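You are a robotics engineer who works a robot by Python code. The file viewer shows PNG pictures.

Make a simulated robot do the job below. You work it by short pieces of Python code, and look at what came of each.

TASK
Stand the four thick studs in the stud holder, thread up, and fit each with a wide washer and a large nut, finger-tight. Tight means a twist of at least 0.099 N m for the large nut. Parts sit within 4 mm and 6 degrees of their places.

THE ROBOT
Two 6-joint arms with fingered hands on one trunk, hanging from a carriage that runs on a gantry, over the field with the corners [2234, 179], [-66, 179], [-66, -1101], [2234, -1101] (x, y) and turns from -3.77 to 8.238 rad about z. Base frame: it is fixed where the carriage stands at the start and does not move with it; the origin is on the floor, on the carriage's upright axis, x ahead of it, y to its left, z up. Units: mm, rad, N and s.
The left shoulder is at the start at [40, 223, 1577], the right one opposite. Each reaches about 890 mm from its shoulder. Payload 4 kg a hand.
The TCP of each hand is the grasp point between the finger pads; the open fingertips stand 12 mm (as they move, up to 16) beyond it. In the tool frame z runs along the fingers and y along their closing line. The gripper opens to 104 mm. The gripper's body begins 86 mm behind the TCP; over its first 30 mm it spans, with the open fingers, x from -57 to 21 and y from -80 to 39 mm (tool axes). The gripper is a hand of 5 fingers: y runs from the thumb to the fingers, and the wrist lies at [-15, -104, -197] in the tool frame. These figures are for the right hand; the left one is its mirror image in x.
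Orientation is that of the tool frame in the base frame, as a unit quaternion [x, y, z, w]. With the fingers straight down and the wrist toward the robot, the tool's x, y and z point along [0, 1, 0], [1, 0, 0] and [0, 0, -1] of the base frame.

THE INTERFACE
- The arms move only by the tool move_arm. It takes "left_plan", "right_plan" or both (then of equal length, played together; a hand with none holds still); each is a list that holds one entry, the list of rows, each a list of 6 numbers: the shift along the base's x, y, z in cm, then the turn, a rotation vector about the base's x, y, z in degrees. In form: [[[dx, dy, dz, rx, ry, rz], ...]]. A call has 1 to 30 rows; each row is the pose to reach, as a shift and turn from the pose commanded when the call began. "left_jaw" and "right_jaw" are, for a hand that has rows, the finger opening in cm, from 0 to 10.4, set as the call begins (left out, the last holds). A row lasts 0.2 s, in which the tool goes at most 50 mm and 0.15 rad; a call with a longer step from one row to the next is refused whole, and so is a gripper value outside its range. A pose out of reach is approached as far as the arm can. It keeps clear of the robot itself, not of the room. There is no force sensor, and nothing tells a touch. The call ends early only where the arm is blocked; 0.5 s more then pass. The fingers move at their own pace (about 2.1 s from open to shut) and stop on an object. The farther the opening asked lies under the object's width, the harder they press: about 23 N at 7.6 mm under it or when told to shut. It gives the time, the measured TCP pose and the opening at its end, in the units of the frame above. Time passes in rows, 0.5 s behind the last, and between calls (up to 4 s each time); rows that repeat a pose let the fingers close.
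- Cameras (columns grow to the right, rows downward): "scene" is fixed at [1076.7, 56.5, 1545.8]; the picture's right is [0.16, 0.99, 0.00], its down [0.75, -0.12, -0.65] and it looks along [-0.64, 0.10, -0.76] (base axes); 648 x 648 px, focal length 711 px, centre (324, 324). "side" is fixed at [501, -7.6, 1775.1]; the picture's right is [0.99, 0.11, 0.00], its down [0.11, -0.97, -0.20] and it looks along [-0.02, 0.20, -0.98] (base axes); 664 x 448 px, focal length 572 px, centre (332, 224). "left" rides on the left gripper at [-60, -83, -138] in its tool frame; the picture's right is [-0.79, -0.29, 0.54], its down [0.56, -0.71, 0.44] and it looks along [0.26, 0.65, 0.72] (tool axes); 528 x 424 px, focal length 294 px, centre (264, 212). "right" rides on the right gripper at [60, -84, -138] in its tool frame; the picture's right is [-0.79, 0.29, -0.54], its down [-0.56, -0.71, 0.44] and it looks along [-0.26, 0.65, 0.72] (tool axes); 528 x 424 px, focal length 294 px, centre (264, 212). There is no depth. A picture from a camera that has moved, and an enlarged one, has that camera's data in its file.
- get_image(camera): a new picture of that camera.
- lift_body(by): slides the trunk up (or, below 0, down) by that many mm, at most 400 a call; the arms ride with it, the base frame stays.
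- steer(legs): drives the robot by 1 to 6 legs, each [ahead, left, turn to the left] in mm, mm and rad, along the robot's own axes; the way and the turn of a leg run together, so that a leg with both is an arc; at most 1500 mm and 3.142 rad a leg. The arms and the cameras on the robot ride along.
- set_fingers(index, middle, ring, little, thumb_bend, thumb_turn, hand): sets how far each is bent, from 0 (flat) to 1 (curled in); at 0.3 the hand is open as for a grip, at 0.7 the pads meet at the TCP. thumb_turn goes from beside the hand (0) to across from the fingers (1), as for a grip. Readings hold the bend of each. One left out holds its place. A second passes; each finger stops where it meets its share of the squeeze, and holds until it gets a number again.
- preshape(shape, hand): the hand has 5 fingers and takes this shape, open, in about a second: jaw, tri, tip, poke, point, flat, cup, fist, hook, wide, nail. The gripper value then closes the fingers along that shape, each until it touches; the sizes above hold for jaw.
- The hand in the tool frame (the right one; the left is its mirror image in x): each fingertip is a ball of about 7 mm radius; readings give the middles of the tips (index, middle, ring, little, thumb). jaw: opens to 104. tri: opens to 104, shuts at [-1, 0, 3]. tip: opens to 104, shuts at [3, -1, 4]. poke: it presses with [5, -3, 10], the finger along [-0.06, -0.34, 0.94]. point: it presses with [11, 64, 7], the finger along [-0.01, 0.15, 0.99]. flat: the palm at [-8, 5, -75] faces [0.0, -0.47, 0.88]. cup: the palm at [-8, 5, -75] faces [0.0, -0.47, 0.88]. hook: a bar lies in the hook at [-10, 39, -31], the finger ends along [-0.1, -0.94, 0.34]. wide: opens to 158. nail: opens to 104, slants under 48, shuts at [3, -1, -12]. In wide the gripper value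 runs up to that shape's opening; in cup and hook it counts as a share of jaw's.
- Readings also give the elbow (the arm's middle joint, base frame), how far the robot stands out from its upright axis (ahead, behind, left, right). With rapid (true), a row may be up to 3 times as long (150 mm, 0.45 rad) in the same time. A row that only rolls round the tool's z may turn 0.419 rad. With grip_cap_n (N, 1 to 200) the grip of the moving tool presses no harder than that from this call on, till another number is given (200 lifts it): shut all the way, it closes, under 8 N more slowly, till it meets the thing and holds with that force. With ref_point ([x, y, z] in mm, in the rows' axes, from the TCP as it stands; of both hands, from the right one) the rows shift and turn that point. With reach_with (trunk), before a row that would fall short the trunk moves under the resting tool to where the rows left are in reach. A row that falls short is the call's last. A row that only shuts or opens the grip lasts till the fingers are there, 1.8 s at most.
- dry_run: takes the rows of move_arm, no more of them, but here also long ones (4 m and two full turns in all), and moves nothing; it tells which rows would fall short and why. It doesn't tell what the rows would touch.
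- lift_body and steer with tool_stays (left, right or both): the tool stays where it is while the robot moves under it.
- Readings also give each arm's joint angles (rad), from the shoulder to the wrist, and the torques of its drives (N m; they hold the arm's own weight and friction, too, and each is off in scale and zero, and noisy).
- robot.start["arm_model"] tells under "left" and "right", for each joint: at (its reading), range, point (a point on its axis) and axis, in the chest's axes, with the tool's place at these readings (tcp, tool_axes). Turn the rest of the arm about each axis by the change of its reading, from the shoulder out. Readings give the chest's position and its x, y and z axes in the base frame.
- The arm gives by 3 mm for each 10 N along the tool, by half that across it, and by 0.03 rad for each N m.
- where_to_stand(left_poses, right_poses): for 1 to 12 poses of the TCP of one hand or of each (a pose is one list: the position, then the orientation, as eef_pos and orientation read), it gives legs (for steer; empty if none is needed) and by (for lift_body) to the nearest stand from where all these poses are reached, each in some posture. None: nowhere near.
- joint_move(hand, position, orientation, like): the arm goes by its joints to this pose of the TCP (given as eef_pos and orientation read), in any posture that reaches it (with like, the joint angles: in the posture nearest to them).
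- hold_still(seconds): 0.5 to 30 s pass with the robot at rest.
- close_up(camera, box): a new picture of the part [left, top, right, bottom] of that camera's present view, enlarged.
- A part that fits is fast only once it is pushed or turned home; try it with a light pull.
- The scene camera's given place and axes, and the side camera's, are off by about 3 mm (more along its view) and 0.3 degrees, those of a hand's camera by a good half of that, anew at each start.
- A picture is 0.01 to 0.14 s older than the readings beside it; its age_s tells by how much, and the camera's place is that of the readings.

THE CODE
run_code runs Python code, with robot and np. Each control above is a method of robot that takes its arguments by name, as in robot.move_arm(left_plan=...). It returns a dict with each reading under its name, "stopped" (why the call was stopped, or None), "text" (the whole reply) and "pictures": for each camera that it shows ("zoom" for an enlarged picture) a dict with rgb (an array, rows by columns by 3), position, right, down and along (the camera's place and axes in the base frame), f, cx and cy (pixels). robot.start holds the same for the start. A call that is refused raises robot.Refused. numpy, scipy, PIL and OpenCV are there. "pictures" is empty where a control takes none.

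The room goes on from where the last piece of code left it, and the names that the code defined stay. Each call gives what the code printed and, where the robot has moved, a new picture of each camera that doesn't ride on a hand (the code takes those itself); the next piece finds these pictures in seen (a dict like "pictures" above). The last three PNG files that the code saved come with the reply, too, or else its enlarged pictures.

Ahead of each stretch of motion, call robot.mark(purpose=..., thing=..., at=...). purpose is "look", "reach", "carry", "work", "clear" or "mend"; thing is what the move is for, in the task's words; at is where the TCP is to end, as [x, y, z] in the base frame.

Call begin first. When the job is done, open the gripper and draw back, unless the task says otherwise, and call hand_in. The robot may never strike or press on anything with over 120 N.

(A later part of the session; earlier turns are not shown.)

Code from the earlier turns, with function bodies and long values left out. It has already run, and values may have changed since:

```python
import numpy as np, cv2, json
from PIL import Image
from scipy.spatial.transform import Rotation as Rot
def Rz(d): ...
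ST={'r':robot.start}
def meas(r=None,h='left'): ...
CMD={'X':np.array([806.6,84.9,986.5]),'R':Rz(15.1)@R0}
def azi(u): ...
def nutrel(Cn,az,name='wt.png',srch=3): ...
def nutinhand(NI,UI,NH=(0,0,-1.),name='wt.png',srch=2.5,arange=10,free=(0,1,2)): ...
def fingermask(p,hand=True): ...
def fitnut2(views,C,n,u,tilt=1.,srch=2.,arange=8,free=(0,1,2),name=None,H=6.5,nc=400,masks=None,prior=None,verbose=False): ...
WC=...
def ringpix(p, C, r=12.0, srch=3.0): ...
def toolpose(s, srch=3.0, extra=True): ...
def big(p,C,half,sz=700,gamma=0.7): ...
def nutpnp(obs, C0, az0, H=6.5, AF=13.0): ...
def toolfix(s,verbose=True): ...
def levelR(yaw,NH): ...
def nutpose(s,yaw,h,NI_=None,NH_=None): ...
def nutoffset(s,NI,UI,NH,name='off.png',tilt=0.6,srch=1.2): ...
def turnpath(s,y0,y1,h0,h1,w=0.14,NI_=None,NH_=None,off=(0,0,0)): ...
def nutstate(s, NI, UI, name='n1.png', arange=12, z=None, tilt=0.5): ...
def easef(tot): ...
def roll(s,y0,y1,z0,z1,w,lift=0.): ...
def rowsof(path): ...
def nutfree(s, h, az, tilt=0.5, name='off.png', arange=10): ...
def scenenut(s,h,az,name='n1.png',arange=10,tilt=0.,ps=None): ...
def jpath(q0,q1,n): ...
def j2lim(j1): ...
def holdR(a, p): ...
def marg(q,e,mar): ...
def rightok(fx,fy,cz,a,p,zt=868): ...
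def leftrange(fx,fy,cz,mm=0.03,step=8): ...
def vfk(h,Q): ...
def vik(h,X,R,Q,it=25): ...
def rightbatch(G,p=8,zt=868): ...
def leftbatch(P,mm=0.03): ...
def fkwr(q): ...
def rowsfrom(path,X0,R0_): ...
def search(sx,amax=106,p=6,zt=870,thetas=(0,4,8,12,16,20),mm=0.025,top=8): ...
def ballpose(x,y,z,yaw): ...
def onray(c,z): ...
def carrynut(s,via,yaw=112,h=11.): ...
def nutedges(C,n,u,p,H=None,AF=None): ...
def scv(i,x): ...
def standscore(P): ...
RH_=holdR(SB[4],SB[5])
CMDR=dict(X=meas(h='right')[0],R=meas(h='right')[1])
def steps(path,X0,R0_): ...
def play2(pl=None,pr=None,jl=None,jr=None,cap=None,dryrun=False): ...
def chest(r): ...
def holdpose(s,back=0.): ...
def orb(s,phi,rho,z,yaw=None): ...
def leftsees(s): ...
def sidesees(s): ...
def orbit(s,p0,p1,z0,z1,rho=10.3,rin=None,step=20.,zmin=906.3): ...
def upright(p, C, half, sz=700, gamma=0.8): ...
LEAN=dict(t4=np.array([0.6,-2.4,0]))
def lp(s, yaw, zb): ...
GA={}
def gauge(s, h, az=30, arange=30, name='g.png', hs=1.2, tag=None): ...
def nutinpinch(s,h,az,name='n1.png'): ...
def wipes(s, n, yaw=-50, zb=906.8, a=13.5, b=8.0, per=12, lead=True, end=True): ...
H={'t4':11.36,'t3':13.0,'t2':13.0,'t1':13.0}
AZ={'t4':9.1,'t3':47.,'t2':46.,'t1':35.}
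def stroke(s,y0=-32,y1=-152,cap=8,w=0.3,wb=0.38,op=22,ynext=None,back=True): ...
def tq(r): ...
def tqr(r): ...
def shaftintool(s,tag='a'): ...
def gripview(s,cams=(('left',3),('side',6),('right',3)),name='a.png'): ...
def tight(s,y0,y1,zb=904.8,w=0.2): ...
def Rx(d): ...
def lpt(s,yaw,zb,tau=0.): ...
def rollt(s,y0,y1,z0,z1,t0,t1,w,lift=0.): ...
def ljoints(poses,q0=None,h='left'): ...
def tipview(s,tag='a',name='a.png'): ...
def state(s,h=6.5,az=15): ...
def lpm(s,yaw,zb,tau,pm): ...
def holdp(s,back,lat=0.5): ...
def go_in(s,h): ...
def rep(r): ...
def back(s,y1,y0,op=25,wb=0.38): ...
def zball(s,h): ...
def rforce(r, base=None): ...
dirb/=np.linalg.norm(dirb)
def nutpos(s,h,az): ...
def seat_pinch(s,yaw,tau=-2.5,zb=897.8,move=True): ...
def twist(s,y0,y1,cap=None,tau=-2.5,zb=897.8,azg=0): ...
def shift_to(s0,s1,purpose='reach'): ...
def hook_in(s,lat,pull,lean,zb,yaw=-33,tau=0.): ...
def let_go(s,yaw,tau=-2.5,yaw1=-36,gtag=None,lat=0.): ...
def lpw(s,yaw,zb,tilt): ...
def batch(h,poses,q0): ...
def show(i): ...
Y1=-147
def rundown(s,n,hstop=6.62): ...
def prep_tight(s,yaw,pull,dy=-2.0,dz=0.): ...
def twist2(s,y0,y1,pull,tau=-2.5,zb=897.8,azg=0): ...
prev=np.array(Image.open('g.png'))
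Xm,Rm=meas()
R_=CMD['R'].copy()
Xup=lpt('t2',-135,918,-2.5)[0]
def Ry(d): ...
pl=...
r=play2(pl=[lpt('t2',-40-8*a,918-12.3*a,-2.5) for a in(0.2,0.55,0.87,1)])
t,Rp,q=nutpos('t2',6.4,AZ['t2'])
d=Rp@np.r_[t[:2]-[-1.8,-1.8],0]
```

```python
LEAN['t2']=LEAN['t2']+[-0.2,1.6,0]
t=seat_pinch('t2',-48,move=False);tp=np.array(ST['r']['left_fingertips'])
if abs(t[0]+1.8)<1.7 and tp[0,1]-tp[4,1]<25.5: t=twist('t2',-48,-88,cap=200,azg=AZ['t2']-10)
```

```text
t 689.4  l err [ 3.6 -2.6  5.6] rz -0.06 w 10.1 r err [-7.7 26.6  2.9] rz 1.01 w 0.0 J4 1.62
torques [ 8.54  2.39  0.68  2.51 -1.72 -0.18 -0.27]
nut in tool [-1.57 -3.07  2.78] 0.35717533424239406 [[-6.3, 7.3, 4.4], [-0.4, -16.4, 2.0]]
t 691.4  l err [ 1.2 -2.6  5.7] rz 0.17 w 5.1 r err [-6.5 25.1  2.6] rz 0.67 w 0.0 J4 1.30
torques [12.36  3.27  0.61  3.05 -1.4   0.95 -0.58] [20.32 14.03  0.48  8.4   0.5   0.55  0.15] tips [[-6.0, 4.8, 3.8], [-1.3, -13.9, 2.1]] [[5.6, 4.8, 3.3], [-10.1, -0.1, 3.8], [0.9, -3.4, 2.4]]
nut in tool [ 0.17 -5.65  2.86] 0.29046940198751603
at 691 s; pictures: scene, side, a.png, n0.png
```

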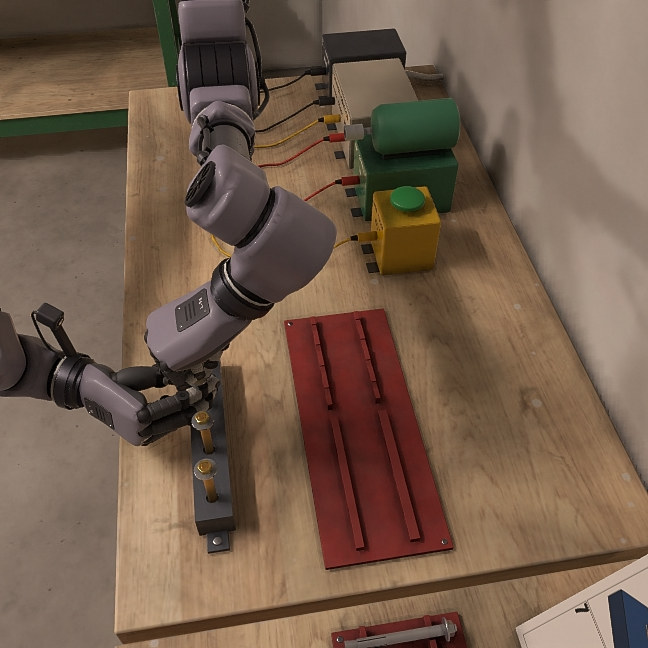

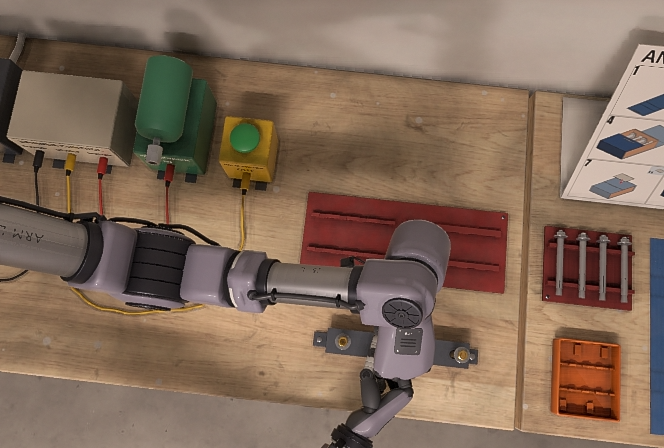

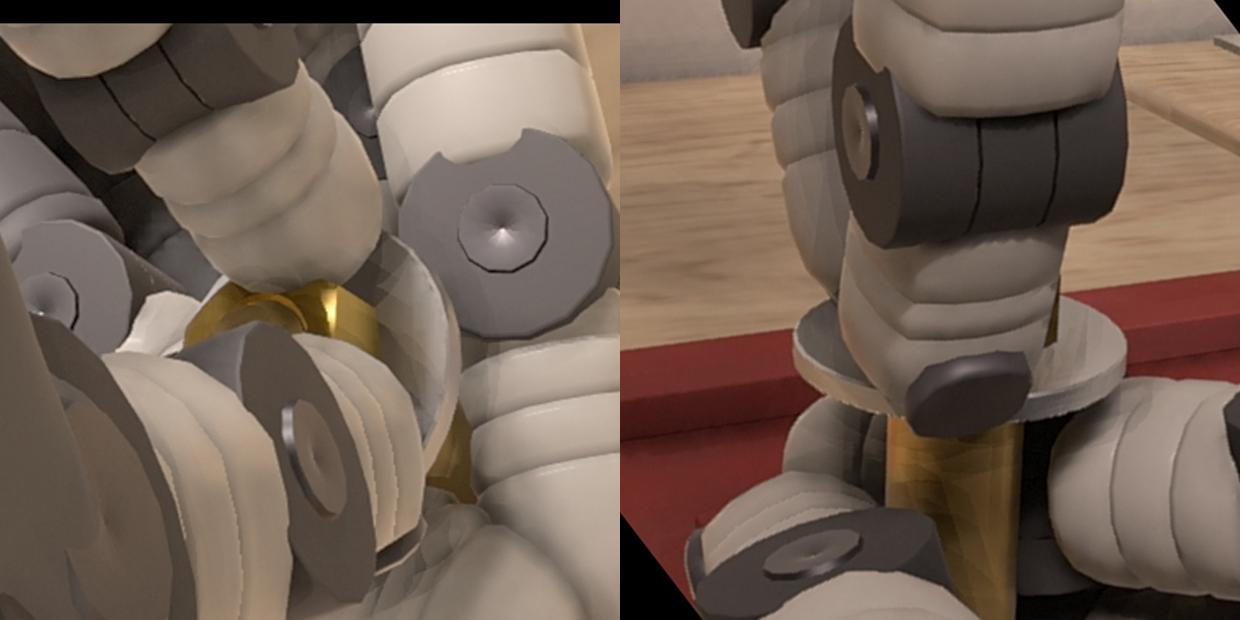

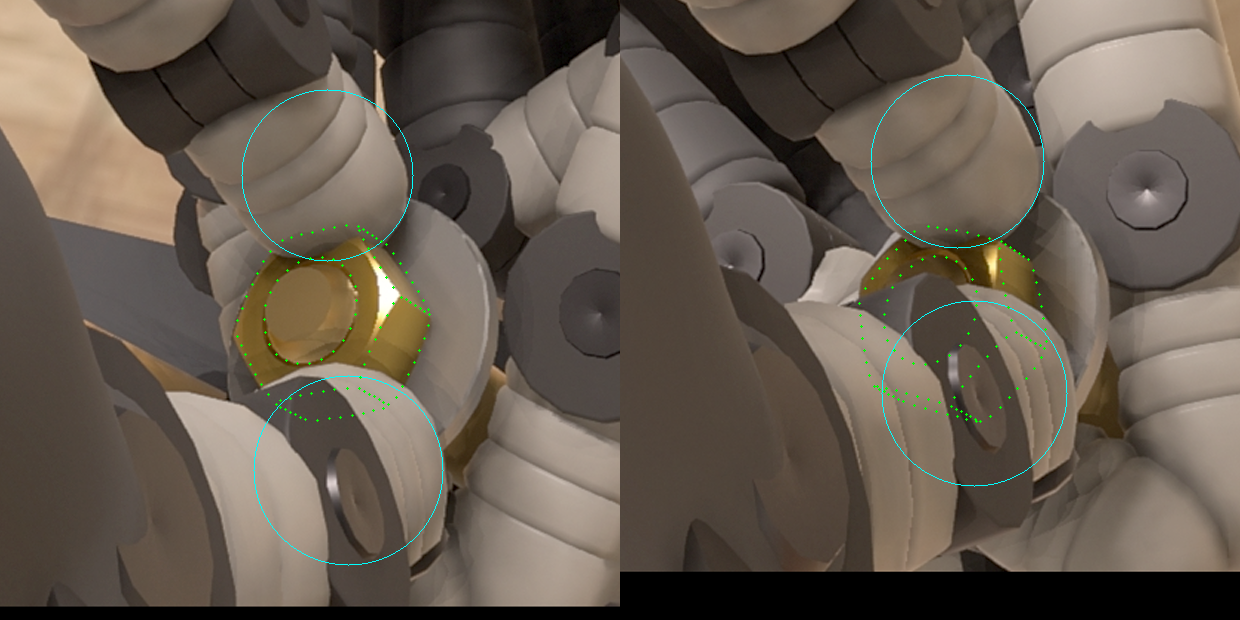

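```python
let_go('t2',-88,lat=-1.3)
h,az,img2=gauge('t2',6.3,az=30,arange=30,hs=0.5,tag='a',name='g2.png');leftsees('t2');print(ST['r']['right_joint angles'])
shift_to('t2','t1')
h,az,img=gauge('t1',13.0,az=30,arange=30,hs=1.0,tag='a');AZ['t1']=az;H['t1']=h;print('W',GA['a'][1]-WC['t1']);LS=leftsees('t1');print(ST['r']['chest position'])
```

```text
t 694.6  l err [0.8 0.9 0.5] rz -0.10 w 25.6 r err [-0.3  8.3  2.2] rz 0.37 w 0.0 J4 1.70
t 697.5  l err [ 0.6 -1.4  0.3] rz -0.10 w 25.6 r err [1.  8.2 0.7] rz 0.32 w 30.8 J4 1.70
free [19.03 -3.42  0.64  6.49  0.78 -0.91  0.01]
gauge t2 height 6.62 az 52.2 side 0.02 sc 0.75 washer sc 0.96 axis [-0.01 -0.01  1.  ]
left sees washer off [-1.88  0.29] sc 0.72 z err 0.1
[0.836, -0.187, 0.0, 0.113, 1.744, -0.981, -0.754]
None asked [-60.3   0.    0. ] chest [-62.2   0.5  -0.5] left [-60.4   0.    0.7] right [-62.1  -1.9   0. ] turn 0.0 [1.0, 0.0051, 0.0002]
t 698.9  l err [ 1.5 -1.1  1. ] rz -0.10 w 25.6 r err [0.1 6.6 0.7] rz 0.32 w 30.8 J4 1.70
gauge t1 height 12.97 az 35.3 side -0.12 sc 0.82 washer sc 0.93 axis [-0.01 -0.01  1.  ]
W [ 1.71  0.78 -0.52]
left sees washer off [-0.53  1.18] sc 0.63 z err 0.4
[-36.9, -159.6, 1342.5]
at 699 s; pictures: scene, side, g2.png, g.png
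```

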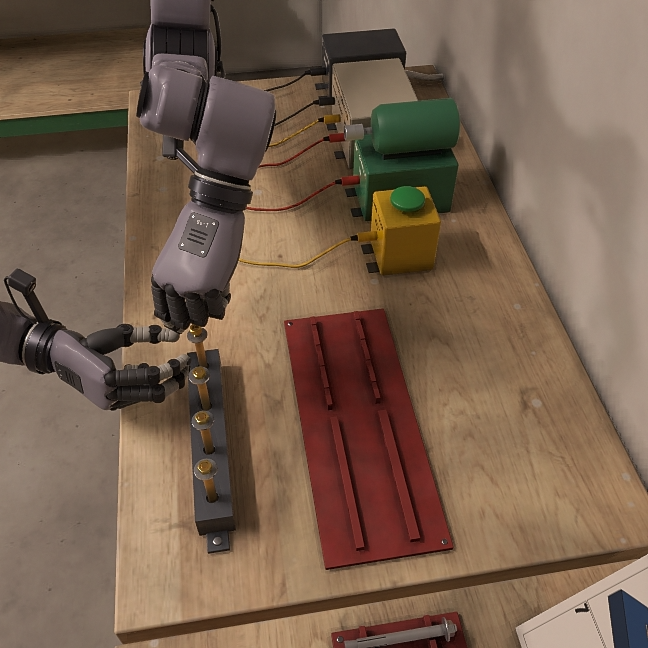

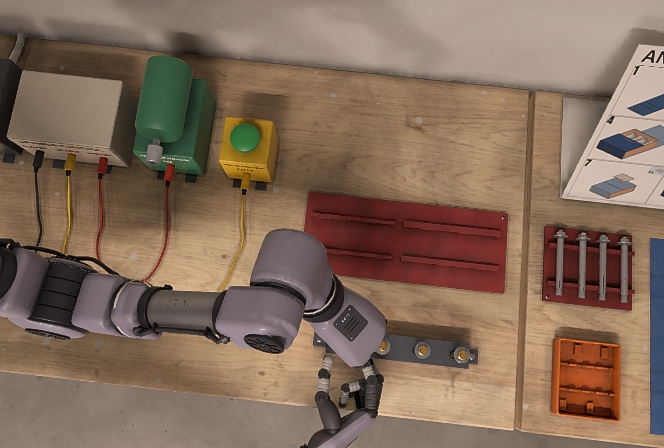

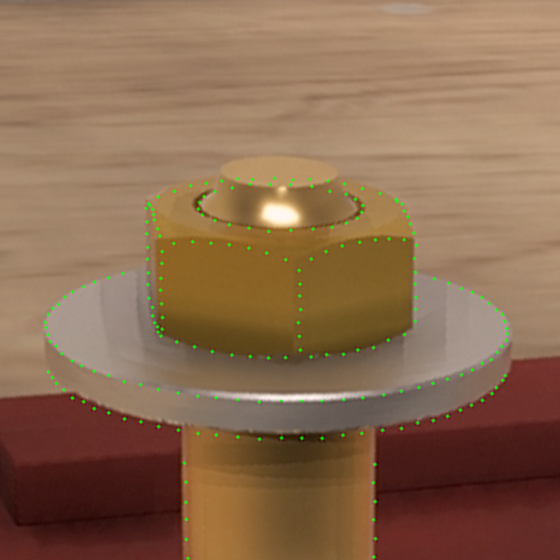

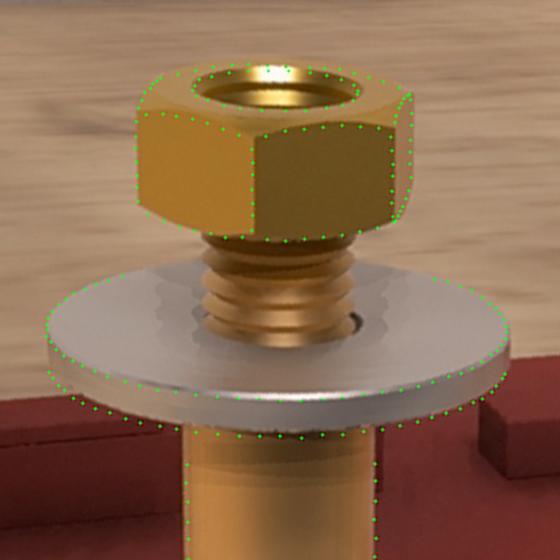

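```python
CMDR['X']=CMDR['X']+[-0.8,5.7,2.2]
def holdp(s,back,lat=0.5): X,R=holdpose(s,back);return X+R[:,1]*lat+[0,0,0.5],R
print('right J',ljoints([holdp('t1',b,0.8) for b in(20,5,-4.5)],h='right'))
hook_in('t1',0.8,5.0,(0.,-2.2),zball('t1',H['t1']),yaw=-32)
t,Rp,q=nutpos('t1',H['t1'],AZ['t1']);d=Rp@np.r_[t[:2]-[-3.4,-1.3],0];d[2]=0;print(t,q,d);h,az,img=gauge('t1',13.0,az=30,arange=30,hs=0.8,tag='a')
LEAN['t1']=LEAN['t1']+0.6*d;print(ST['r']['right_joint angles'])
print(ljoints([lp('t1',y,907.4) for y in(-60,-100,-125,-131,-137,-143,-147)])[:,[3,5]].T,ljoints([lp('t1',y,904.9) for y in(-60,-100,-125,-137,-147)])[:,[3,5]].T)
play2(pl=roll('t1',-32,Y1,907.4,907,0.3),dryrun=True)
```

```text
right J [[ 0.83 -0.2   0.    0.12  1.74 -0.96 -0.75  0.17 -0.18]
 [ 0.79 -0.22  0.    0.19  1.71 -0.93 -0.72  0.14 -0.11]
 [ 0.76 -0.24  0.    0.25  1.67 -0.91 -0.68  0.11 -0.05]]
t 700.5  l err [ 1.  -0.7  0.1] rz -0.10 w 25.6 r err [-0.2  0.2 -0.4] rz -0.20 w 30.8 J4 1.70
t 704.2  l err [ 1.4 -0.4  1. ] rz -0.36 w 25.6 r err [-3.   7.1  0.9] rz 0.13 w 0.1 J4 1.64
right torques [17.7   3.19  0.43  6.62  0.42  0.11 -0.02] [[5.6, 4.1, 4.0], [-9.3, 3.3, 3.0], [0.6, -6.8, 0.9]]
[-3.65 -2.1   1.19] 0.4470945952046889 [-0.81  0.21  0.  ]
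gauge t1 height 12.87 az 31.3 side -0.32 sc 0.84 washer sc 0.96 axis [ 0.01 -0.03  1.  ]
[0.696, -0.246, 0.0, 0.37, 1.625, -0.916, -0.614]
[[ 1.54  1.18  0.86  0.77  0.67  0.56  0.48]
 [-1.61 -1.88 -2.   -2.01 -2.01 -2.   -1.98]] [[ 1.53  1.17  0.85  0.66  0.45]
 [-1.6  -1.88 -1.99 -2.   -1.96]]
DRY every row is in reach
at 704 s; pictures: scene, side, n0.png, g.png
```

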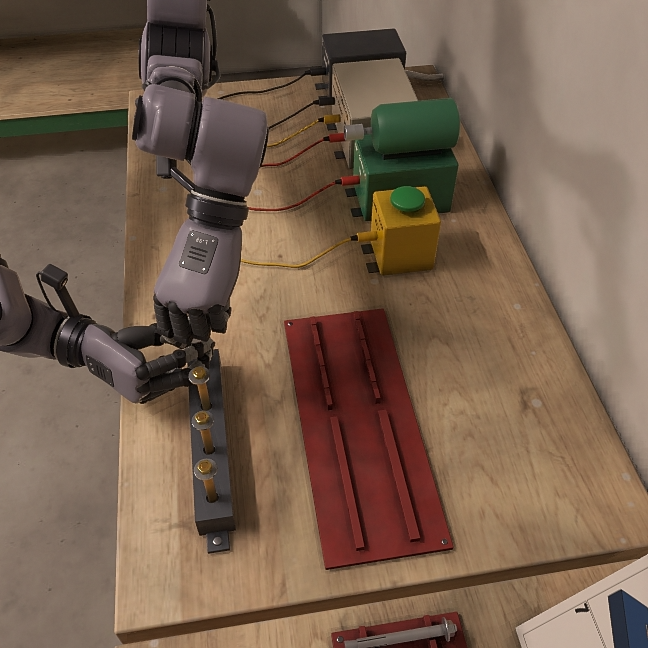

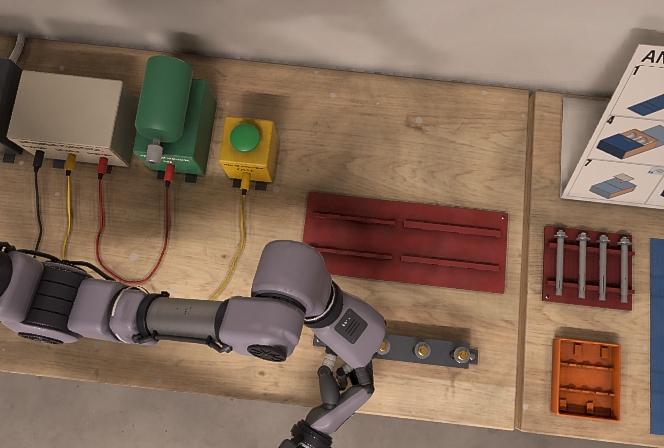

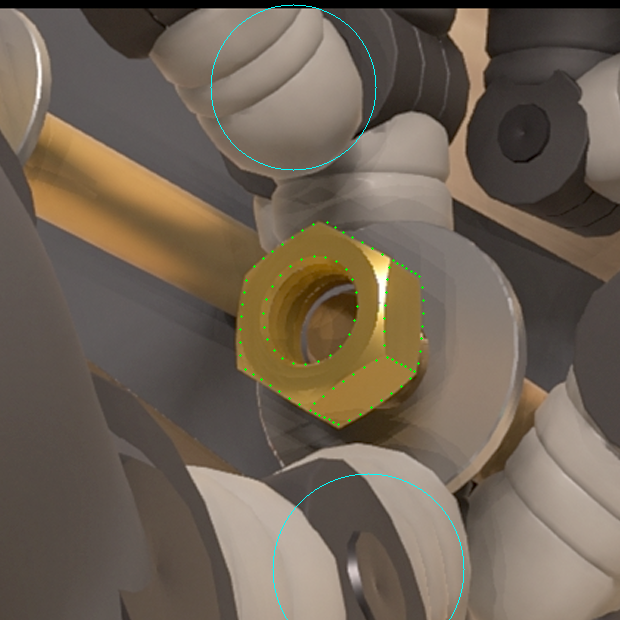

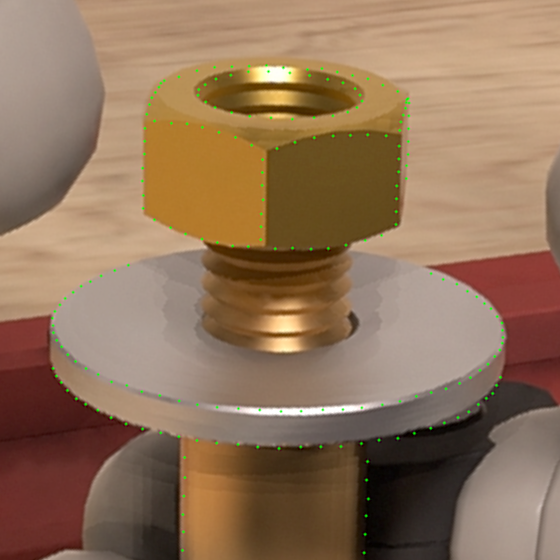

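```python
def zball(s,h): return max(905.0 if h>8.3 else 904.6,WC[s][2]+h-3.8)
def reach_ok(pl): return robot.dry_run(left_plan=[rowsof(pl)])['text'].startswith('every row')
def rundown(s,n,hstop=6.62):
    for i in range(n):
        zb=zball(s,H[s]);y1=Y1 if reach_ok(roll(s,-32,Y1,zb,zb,0.3)+roll(s,Y1,-32,zb,zb,0.38,lift=0.9)) else -120
        wd=stroke(s,-32,y1,back=False);j6=ST['r']['left_joint angles'][5]
        back(s,y1,-32)
        hp=H[s];h,az,img=gauge(s,hp,az=30,arange=30,hs=0.9);H[s]=(h+hp)/2;AZ[s]=az
        t,Rp,q=nutpos(s,H[s],az);d=Rp@np.r_[t[:2]-[-3.4,-1.3],0];d[2]=0
        if q>0.38 and np.linalg.norm(d)<5: LEAN[s]=LEAN[s]+0.4*d
        print('   nut in tool',t[:2],'sc %.2f'%q,'LEAN',LEAN[s][:2],'J6',j6,'y1',y1)
        if wd<3 or abs(h-hp)>0.7 or H[s]<hstop: print('stop');break
H['t1']=12.92
robot.mark(purpose='work',thing='large nut',at=[float(v) for v in lp('t1',-32,905)[0]])
rundown('t1',8);print(H)
```

```text
t 707.2  l err [ 0.3 -2.2  0.3] rz 0.03 w 9.3 r err [-2.7  7.1  0.9] rz -0.03 w 0.1 J4 0.46
t 710.3  l err [1.2 1.  1.1] rz -0.10 w 24.6 r err [-0.7  8.2  0.7] rz 0.02 w 0.1 J4 1.65
gauge t1 height 12.49 az 25.7 side -0.24 sc 0.89 washer sc 0.94 axis [ 0.01 -0.04  1.  ]
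   nut in tool [-3.67 -1.15] sc 0.42 LEAN [-0.49 -2.2 ] J6 -1.97 y1 -147
t 713.5  l err [ 0.4 -0.9  0.5] rz -0.23 w 6.1 r err [-0.5  8.4  0.7] rz 0.02 w 0.1 J4 0.44
t 716.6  l err [ 1.1 -0.6 -0. ] rz 0.15 w 23.0 r err [-0.6  8.5  0.8] rz 0.02 w 0.1 J4 1.66
gauge t1 height 12.18 az 19.5 side -0.40 sc 0.94 washer sc 0.94 axis [ 0.01 -0.04  1.  ]
   nut in tool [-3.88 -0.48] sc 0.47 LEAN [-0.31 -2.53] J6 -1.96 y1 -147
t 719.2  l err [ 1.1 -1.2  0.7] rz -0.39 w 7.0 r err [-0.5  8.6  0.7] rz 0.02 w 0.1 J4 0.42
t 722.3  l err [ 1.6 -0.6 -0.1] rz -0.20 w 23.4 r err [-1.6  7.6  0.9] rz 0.07 w 0.1 J4 1.64
gauge t1 height 11.88 az 18.0 side -0.28 sc 0.97 washer sc 0.93 axis [ 0.   -0.05  1.  ]
   nut in tool [-3.23 -2.22] sc 0.46 LEAN [-0.59 -2.28] J6 -1.95 y1 -147
t 725.2  l err [ 0.5 -1.3  0.6] rz -0.13 w 9.4 r err [-1.7  7.5  0.8] rz 0.02 w 0.1 J4 0.41
t 728.4  l err [ 1.1 -0.9  2. ] rz -0.26 w 25.9 r err [-1.7  7.7  0.9] rz 0.02 w 0.1 J4 1.65
gauge t1 height 11.37 az 20.0 side -0.33 sc 0.97 washer sc 0.94 axis [ 0.01 -0.05  1.  ]
   nut in tool [-3.62 -1.01] sc 0.47 LEAN [-0.54 -2.42] J6 -1.944 y1 -147
t 731.5  l err [ 0.6 -0.7  0.4] rz -0.39 w 11.1 r err [-1.9  7.7  0.8] rz -0.03 w 0.1 J4 0.45
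t 734.5  l err [-0.2  0.9  1.1] rz -0.26 w 24.1 r err [-2.   8.   0.8] rz 0.07 w 0.1 J4 1.65
gauge t1 height 10.88 az 19.3 side 0.08 sc 0.97 washer sc 0.95 axis [ 0.01 -0.05  1.  ]
   nut in tool [-3.8  -1.03] sc 0.47 LEAN [-0.53 -2.61] J6 -1.962 y1 -147
t 737.6  l err [ 1.7 -0.8  0.4] rz -0.23 w 7.6 r err [-1.8  7.9  0.8] rz -0.03 w 0.1 J4 0.36
t 740.7  l err [ 0.  -0.8  0.7] rz -0.10 w 23.2 r err [-1.9  8.   0.9] rz 0.02 w 0.1 J4 1.64
gauge t1 height 10.59 az 20.1 side -0.38 sc 0.99 washer sc 0.92 axis [ 0.01 -0.05  1.  ]
   nut in tool [-3.68 -1.94] sc 0.48 LEAN [-0.81 -2.57] J6 -1.923 y1 -147
t 743.7  l err [ 1.2 -1.   0.9] rz -0.49 w 6.6 r err [-1.9  8.1  0.8] rz 0.14 w 0.1 J4 0.38
t 747.2  l err [ 0.4 -0.4  0.7] rz 0.15 w 27.0 r err [-1.9  8.1  1. ] rz 0.14 w 0.1 J4 1.65
gauge t1 height 9.95 az 22.8 side 0.19 sc 1.01 washer sc 0.94 axis [-0.   -0.04  1.  ]
   nut in tool [-3.22 -1.13] sc 0.49 LEAN [-0.71 -2.55] J6 -1.93 y1 -147
t 750.1  l err [-0.3 -2.2  0.5] rz -0.39 w 6.4 r err [-2.2  8.4  1.4] rz 0.14 w 0.1 J4 0.45
t 753.3  l err [-0.  -0.3  1. ] rz -0.10 w 24.1 r err [-2.3  8.3  1.5] rz 0.14 w 0.1 J4 1.65
gauge t1 height 9.81 az 19.1 side -0.22 sc 1.01 washer sc 0.90 axis [ 0.   -0.05  1.  ]
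   nut in tool [-3.12 -1.32] sc 0.49 LEAN [-0.66 -2.45] J6 -1.962 y1 -147
{'t4': 6.8, 't3': np.float64(6.397225466645744), 't2': np.float64(6.440634861161418), 't1': np.float64(9.735931413296596)}
at 753 s; pictures: scene, side, g.png, n0.png
```

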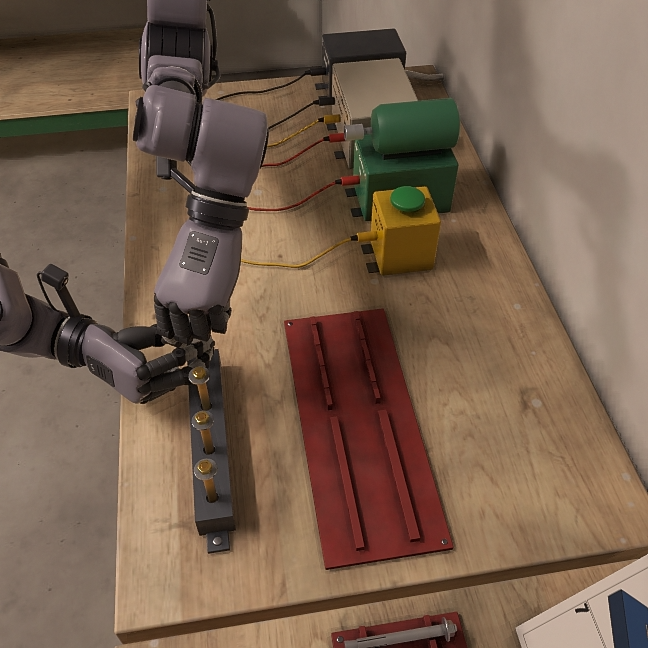

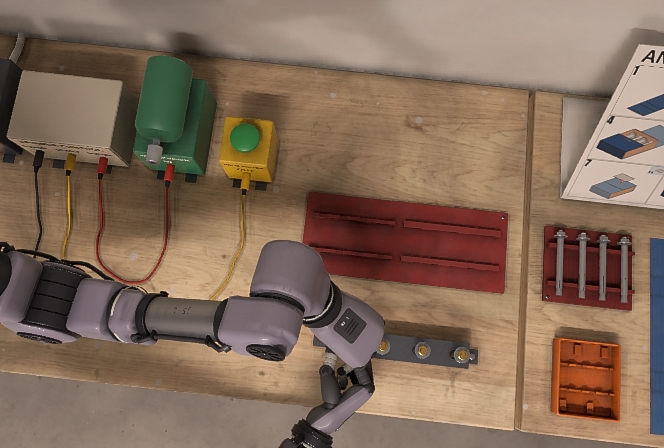

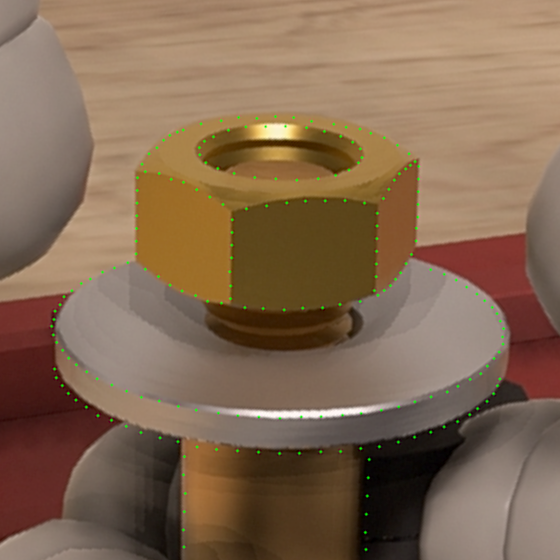

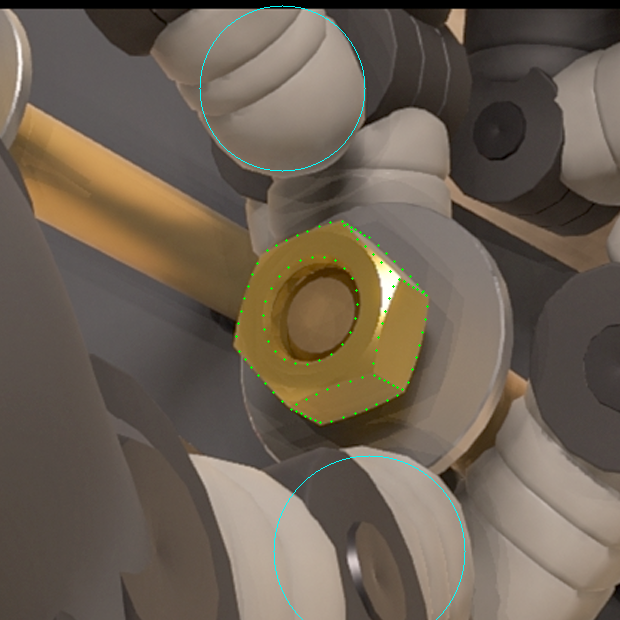

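```python
rundown('t1',9,hstop=6.68);print(H,AZ,ST['r']['right_fingertips'],tqr(ST['r']))
```

```text
t 755.9  l err [ 1.6 -1.6  0.7] rz 0.03 w 6.0 r err [-2.3  8.5  1.4] rz 0.14 w 0.1 J4 0.41
t 759.0  l err [2.3 0.9 0.7] rz -0.10 w 25.7 r err [-2.3  8.5  1.5] rz 0.14 w 0.1 J4 1.64
gauge t1 height 8.94 az 19.6 side 0.32 sc 0.97 washer sc 0.94 axis [-0.   -0.03  1.  ]
   nut in tool [-4.68 -1.98] sc 0.48 LEAN [-1.16 -2.74] J6 -1.946 y1 -147
t 762.1  l err [-0.1 -1.4 -0.7] rz -0.23 w 9.1 r err [-2.3  8.6  1.5] rz 0.14 w 0.1 J4 0.42
t 765.4  l err [ 0.5 -0.1  0. ] rz -0.10 w 26.9 r err [-2.3  8.6  1.6] rz 0.14 w 0.1 J4 1.65
gauge t1 height 8.69 az 16.7 side 0.31 sc 0.99 washer sc 0.94 axis [-0.   -0.04  1.  ]
   nut in tool [-3.28 -1.53] sc 0.52 LEAN [-1.22 -2.65] J6 -1.951 y1 -147
t 768.2  l err [ 0.8 -0.7  0.4] rz -0.13 w 8.3 r err [-2.2  8.6  1.5] rz 0.14 w 0.1 J4 0.41
t 771.5  l err [-0.5  1.1  0.3] rz -0.10 w 25.0 r err [-2.2  8.4  1.6] rz 0.14 w 0.1 J4 1.65
gauge t1 height 8.21 az 19.0 side 0.29 sc 0.96 washer sc 0.94 axis [-0.   -0.04  1.  ]
   nut in tool [-3.9  -0.73] sc 0.51 LEAN [-1.13 -2.94] J6 -1.948 y1 -147
t 774.6  l err [ 0.8 -0.9  1. ] rz -0.49 w 11.0 r err [-2.1  8.4  1.5] rz 0.07 w 0.1 J4 0.37
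t 777.6  l err [ 1.7 -0.6  0.8] rz -0.20 w 27.0 r err [-2.2  8.5  1.6] rz 0.14 w 0.1 J4 1.65
gauge t1 height 7.93 az 19.0 side -0.01 sc 0.96 washer sc 0.91 axis [ 0.   -0.04  1.  ]
   nut in tool [-3.37 -2.14] sc 0.51 LEAN [-1.41 -2.75] J6 -1.929 y1 -147
t 780.5  l err [ 1.1 -0.4  0.9] rz -0.23 w 7.3 r err [-2.2  8.6  1.6] rz 0.07 w 0.1 J4 0.43
t 783.8  l err [0.9 0.1 1. ] rz -0.10 w 24.8 r err [-2.2  8.6  1.6] rz 0.18 w 0.1 J4 1.65
gauge t1 height 7.40 az 20.1 side 0.24 sc 0.94 washer sc 0.94 axis [-0.   -0.04  1.  ]
   nut in tool [-3.73 -1.32] sc 0.49 LEAN [-1.48 -2.86] J6 -1.957 y1 -147
t 786.8  l err [ 1.6 -0.9  0.8] rz 0.03 w 8.2 r err [-2.2  8.6  1.6] rz 0.07 w 0.1 J4 0.46
t 790.0  l err [ 0.8 -0.   1.1] rz -0.10 w 25.2 r err [-2.2  8.6  1.6] rz 0.14 w 0.1 J4 1.65
gauge t1 height 6.98 az 19.8 side -0.24 sc 0.85 washer sc 0.92 axis [ 0.01 -0.04  1.  ]
   nut in tool [-3.05 -0.65] sc 0.47 LEAN [-1.19 -2.88] J6 -1.965 y1 -147
t 792.6  l err [ 2.  -0.1  1.4] rz -0.39 w 8.4 r err [-2.1  8.7  1.6] rz 0.02 w 0.1 J4 0.43
t 795.7  l err [1.6 0.9 0.4] rz -0.26 w 26.3 r err [-2.1  8.7  1.7] rz 0.18 w 0.1 J4 1.65
gauge t1 height 6.58 az 18.8 side 0.36 sc 0.84 washer sc 0.94 axis [-0.01 -0.04  1.  ]
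   nut in tool [-4.05 -0.54] sc 0.50 LEAN [-1.07 -3.26] J6 -1.955 y1 -147
stop
{'t4': 6.8, 't3': np.float64(6.397225466645744), 't2': np.float64(6.440634861161418), 't1': np.float64(6.598506167614178)} {'t4': np.float64(15.513917739634532), 't3': 13.0, 't2': np.float64(54.78934835178502), 't1': np.float64(18.788405236064367)} [[5.7, 1.9, 3.8], [-10.2, 1.6, 2.9], [-27.3, -5.5, -66.0], [-42.5, -6.7, -69.9], [-0.2, -7.0, 2.2]] [17.65  3.1   0.46  7.35  0.52  0.   -0.11]
at 796 s; pictures: scene, side, g.png, n0.png
```

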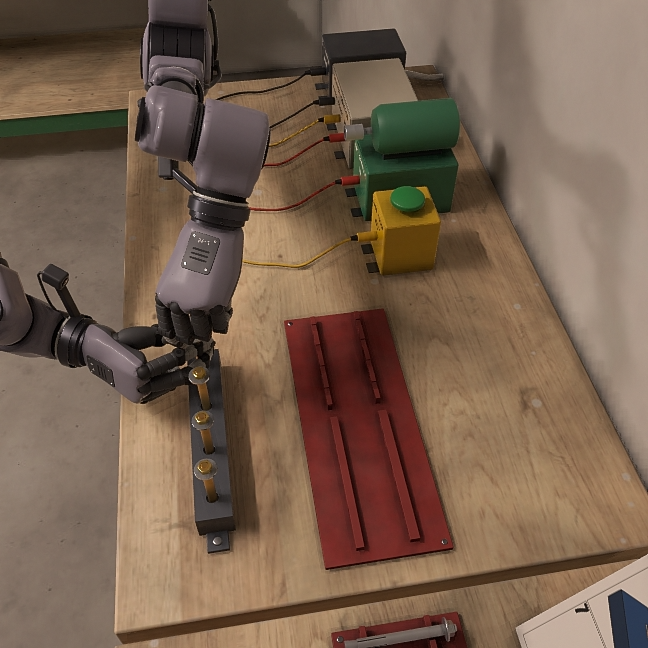

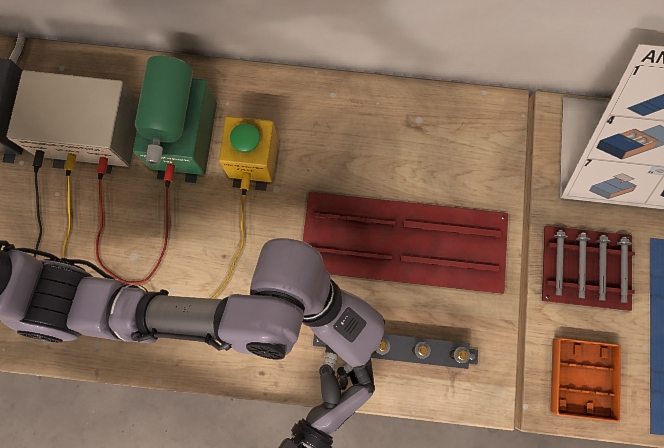

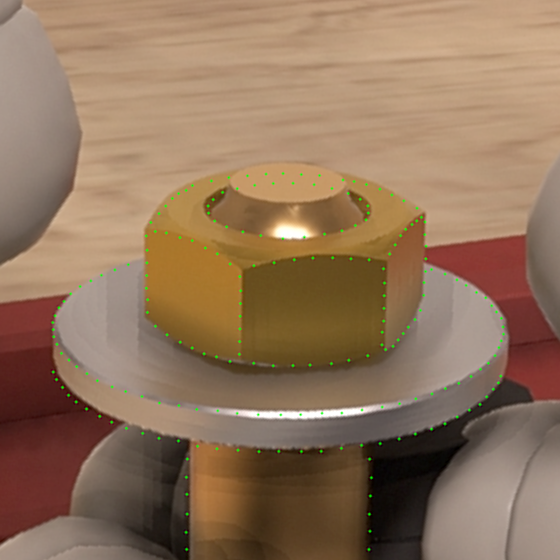

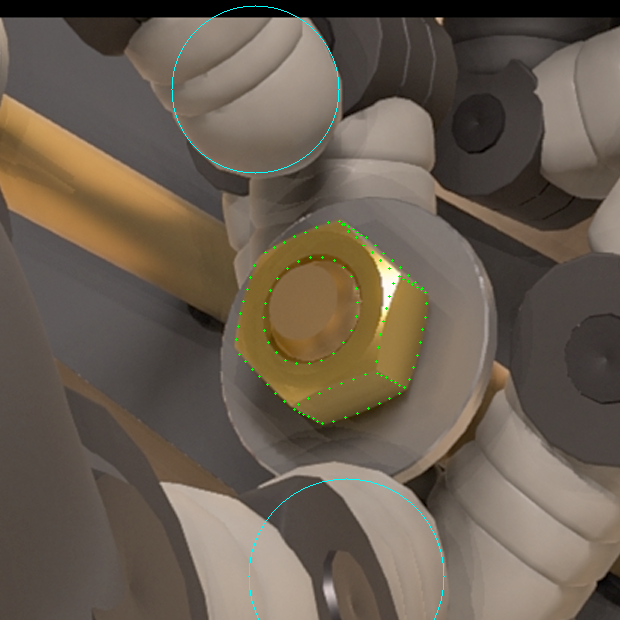

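```python
s='t1';wd=stroke(s,-32,Y1,back=False)
L0=LEAN[s].copy();fr=easef(np.radians(114)/0.3);pl=[(CMD['X'].copy(),CMD['R'].copy())]
for a in fr:
    LEAN[s]=L0+[0.3*a,-2.2*a,0];pl.append(lpt(s,Y1+(-33-Y1)*a,904.6+0.6*a+0.8*min(1,4*a,4*(1-a)),-2.5*max(0,(a-0.2)/0.8)))
XR0=CMDR['X'].copy();fr2=np.r_[0,np.clip((fr-0.1)/0.8,0,1)];pr=[(XR0+(dirb*15+[0,0,-1])*a,RH_) for a in fr2]
print(ljoints(pl[-1:]))
if play2(pl=pl,pr=pr,dryrun=True):
    r=play2(pl=pl,pr=pr,jl=25);print('right',tqr(r),r['right_joint angles'],np.array(r['right_fingertips'])[[0,1,4]].tolist(),'left',tq(r))
    h,az,img=gauge(s,6.4,az=30,arange=30,hs=0.5,tag='a');AZ[s]=az
    t,Rp,q=nutpos(s,6.4,az);d=Rp@np.r_[t[:2]-[-2.0,-1.8],0];d[2]=0;print('nut in tool',t,q,'corr',d)
```

```text
t 798.5  l err [ 0.9 -1.9  1.7] rz -0.13 w 8.0 r err [-2.   8.8  1.6] rz 0.07 w 0.1 J4 0.45
[[ 0.3  -0.17  0.    1.67  0.19 -1.39 -0.56  0.04  0.04]]
DRY every row is in reach
t 802.4  l err [ 0.2 -1.4 -1.2] rz -0.12 w 25.3 r err [-6.9 20.6  3.6] rz 0.56 w 0.1 J4 1.66
right [18.61 14.67  0.53  7.77 -0.03  0.43  0.1 ] [0.712, -0.236, 0.0, 0.342, 1.637, -0.934, -0.627] [[7.1, 4.0, 4.8], [-9.8, 1.7, 3.9], [-0.3, -6.4, 1.6]] left [13.87 -2.93  0.74  6.77 -0.4   0.68  0.12]
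gauge t1 height 6.59 az 45.3 side -0.23 sc 0.80 washer sc 0.91 axis [ 0.01 -0.05  1.  ]
nut in tool [-1.12 -3.45  4.12] 0.42582137272432863 corr [-0.9   1.64  0.  ]
at 802 s; pictures: scene, side, g.png, n0.png
```

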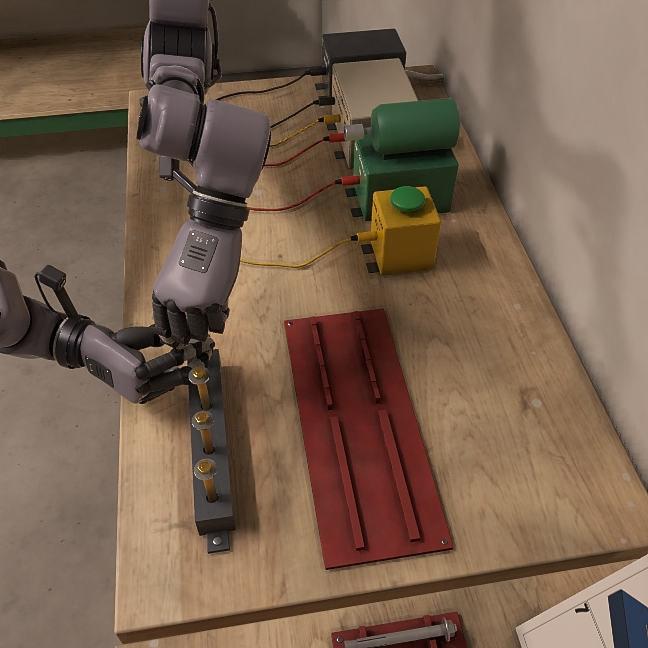

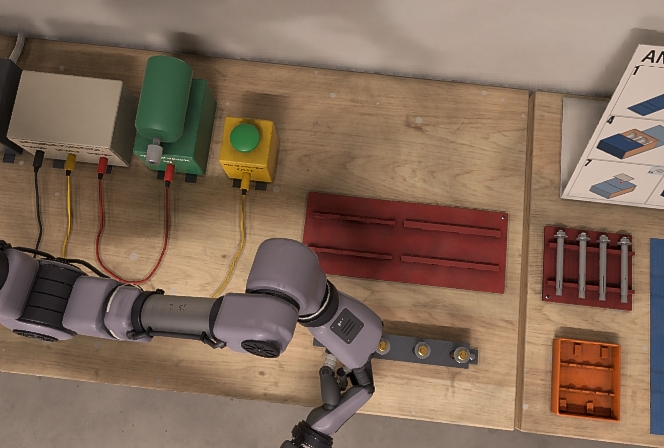

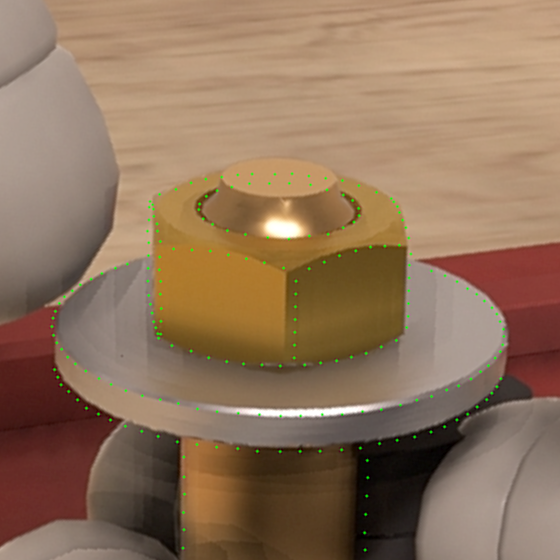

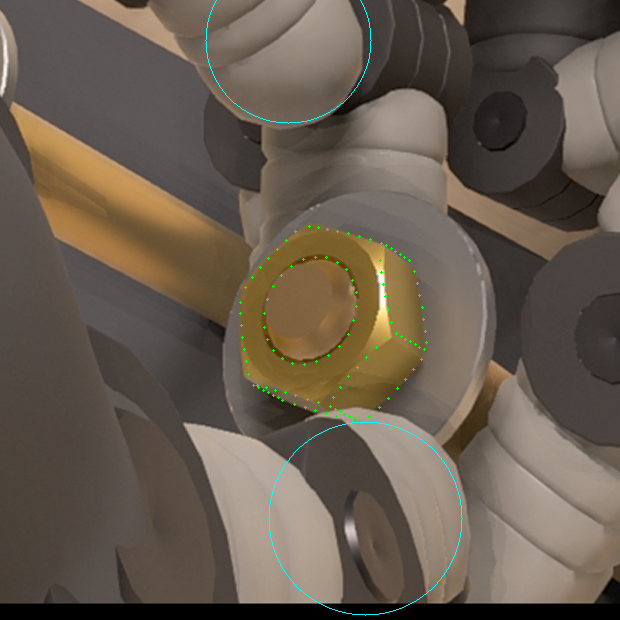

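```python
AZ['t1']=42.;L0=LEAN['t1'].copy();pl=[]
for a in(0.2,0.5,0.8,1):
    LEAN['t1']=L0+(d+[0.6,0.3,0])*a;pl.append(lpt('t1',-33-27*a,905.2+0.5*a,-2.5))
r=play2(pl=pl);print(tq(r))
t,Rp,q=nutpos('t1',6.4,AZ['t1']);d=Rp@np.r_[t[:2]-[-2.0,-1.8],0];d[2]=0;print('nut in tool',t,q,'corr',d)
if abs(t[0]+2.0)<1.5:
    LEAN['t1']=LEAN['t1']+0.6*d
    t=seat_pinch('t1',-60,move=False);tp=np.array(ST['r']['left_fingertips'])
    if abs(t[0]+1.9)<1.6 and tp[0,1]-tp[4,1]<25.5: t=twist('t1',-60,-101,cap=200,azg=AZ['t1']-10)
```

```text
t 803.6  l err [ 0.9  0.5 -1.4] rz -0.09 w 25.3 r err [-6.9 20.6  3.5] rz 0.61 w 0.1 J4 1.54
[16.24 -0.22  0.71  6.68  0.03  0.39  0.21]
nut in tool [-2.59 -1.23  4.68] 0.5661295486723346 corr [-0.23 -0.79  0.  ]
t 805.5  l err [3.3 0.6 5.9] rz 0.03 w 3.7 r err [-6.7 20.7  3.5] rz 0.61 w 0.1 J4 1.54
torques [ 8.5  -0.4   0.62  1.85 -0.68  0.53 -0.22]
nut in tool [-3.17 -2.19  4.14] 0.32461814847998144 [[-5.5, 9.1, 4.7], [1.2, -13.1, 2.4]]
t 807.2  l err [ 3.5 -0.1  7.3] rz 0.34 w 2.9 r err [-6.5 20.7  3.4] rz 0.61 w 0.1 J4 1.15
torques [10.49 -0.62  0.78  2.48 -0.44  0.93 -0.48] [19.36 14.43  0.65  8.07  0.01  0.71  0.11] tips [[-5.2, 7.8, 5.0], [1.3, -11.0, 2.8]] [[7.1, 4.0, 4.8], [-9.8, 1.7, 3.9], [0.1, -7.0, 2.0]]
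nut in tool [-3.03 -1.34  4.46] 0.38442451539487604
at 807 s; pictures: scene, side, a.png, n0.png
```

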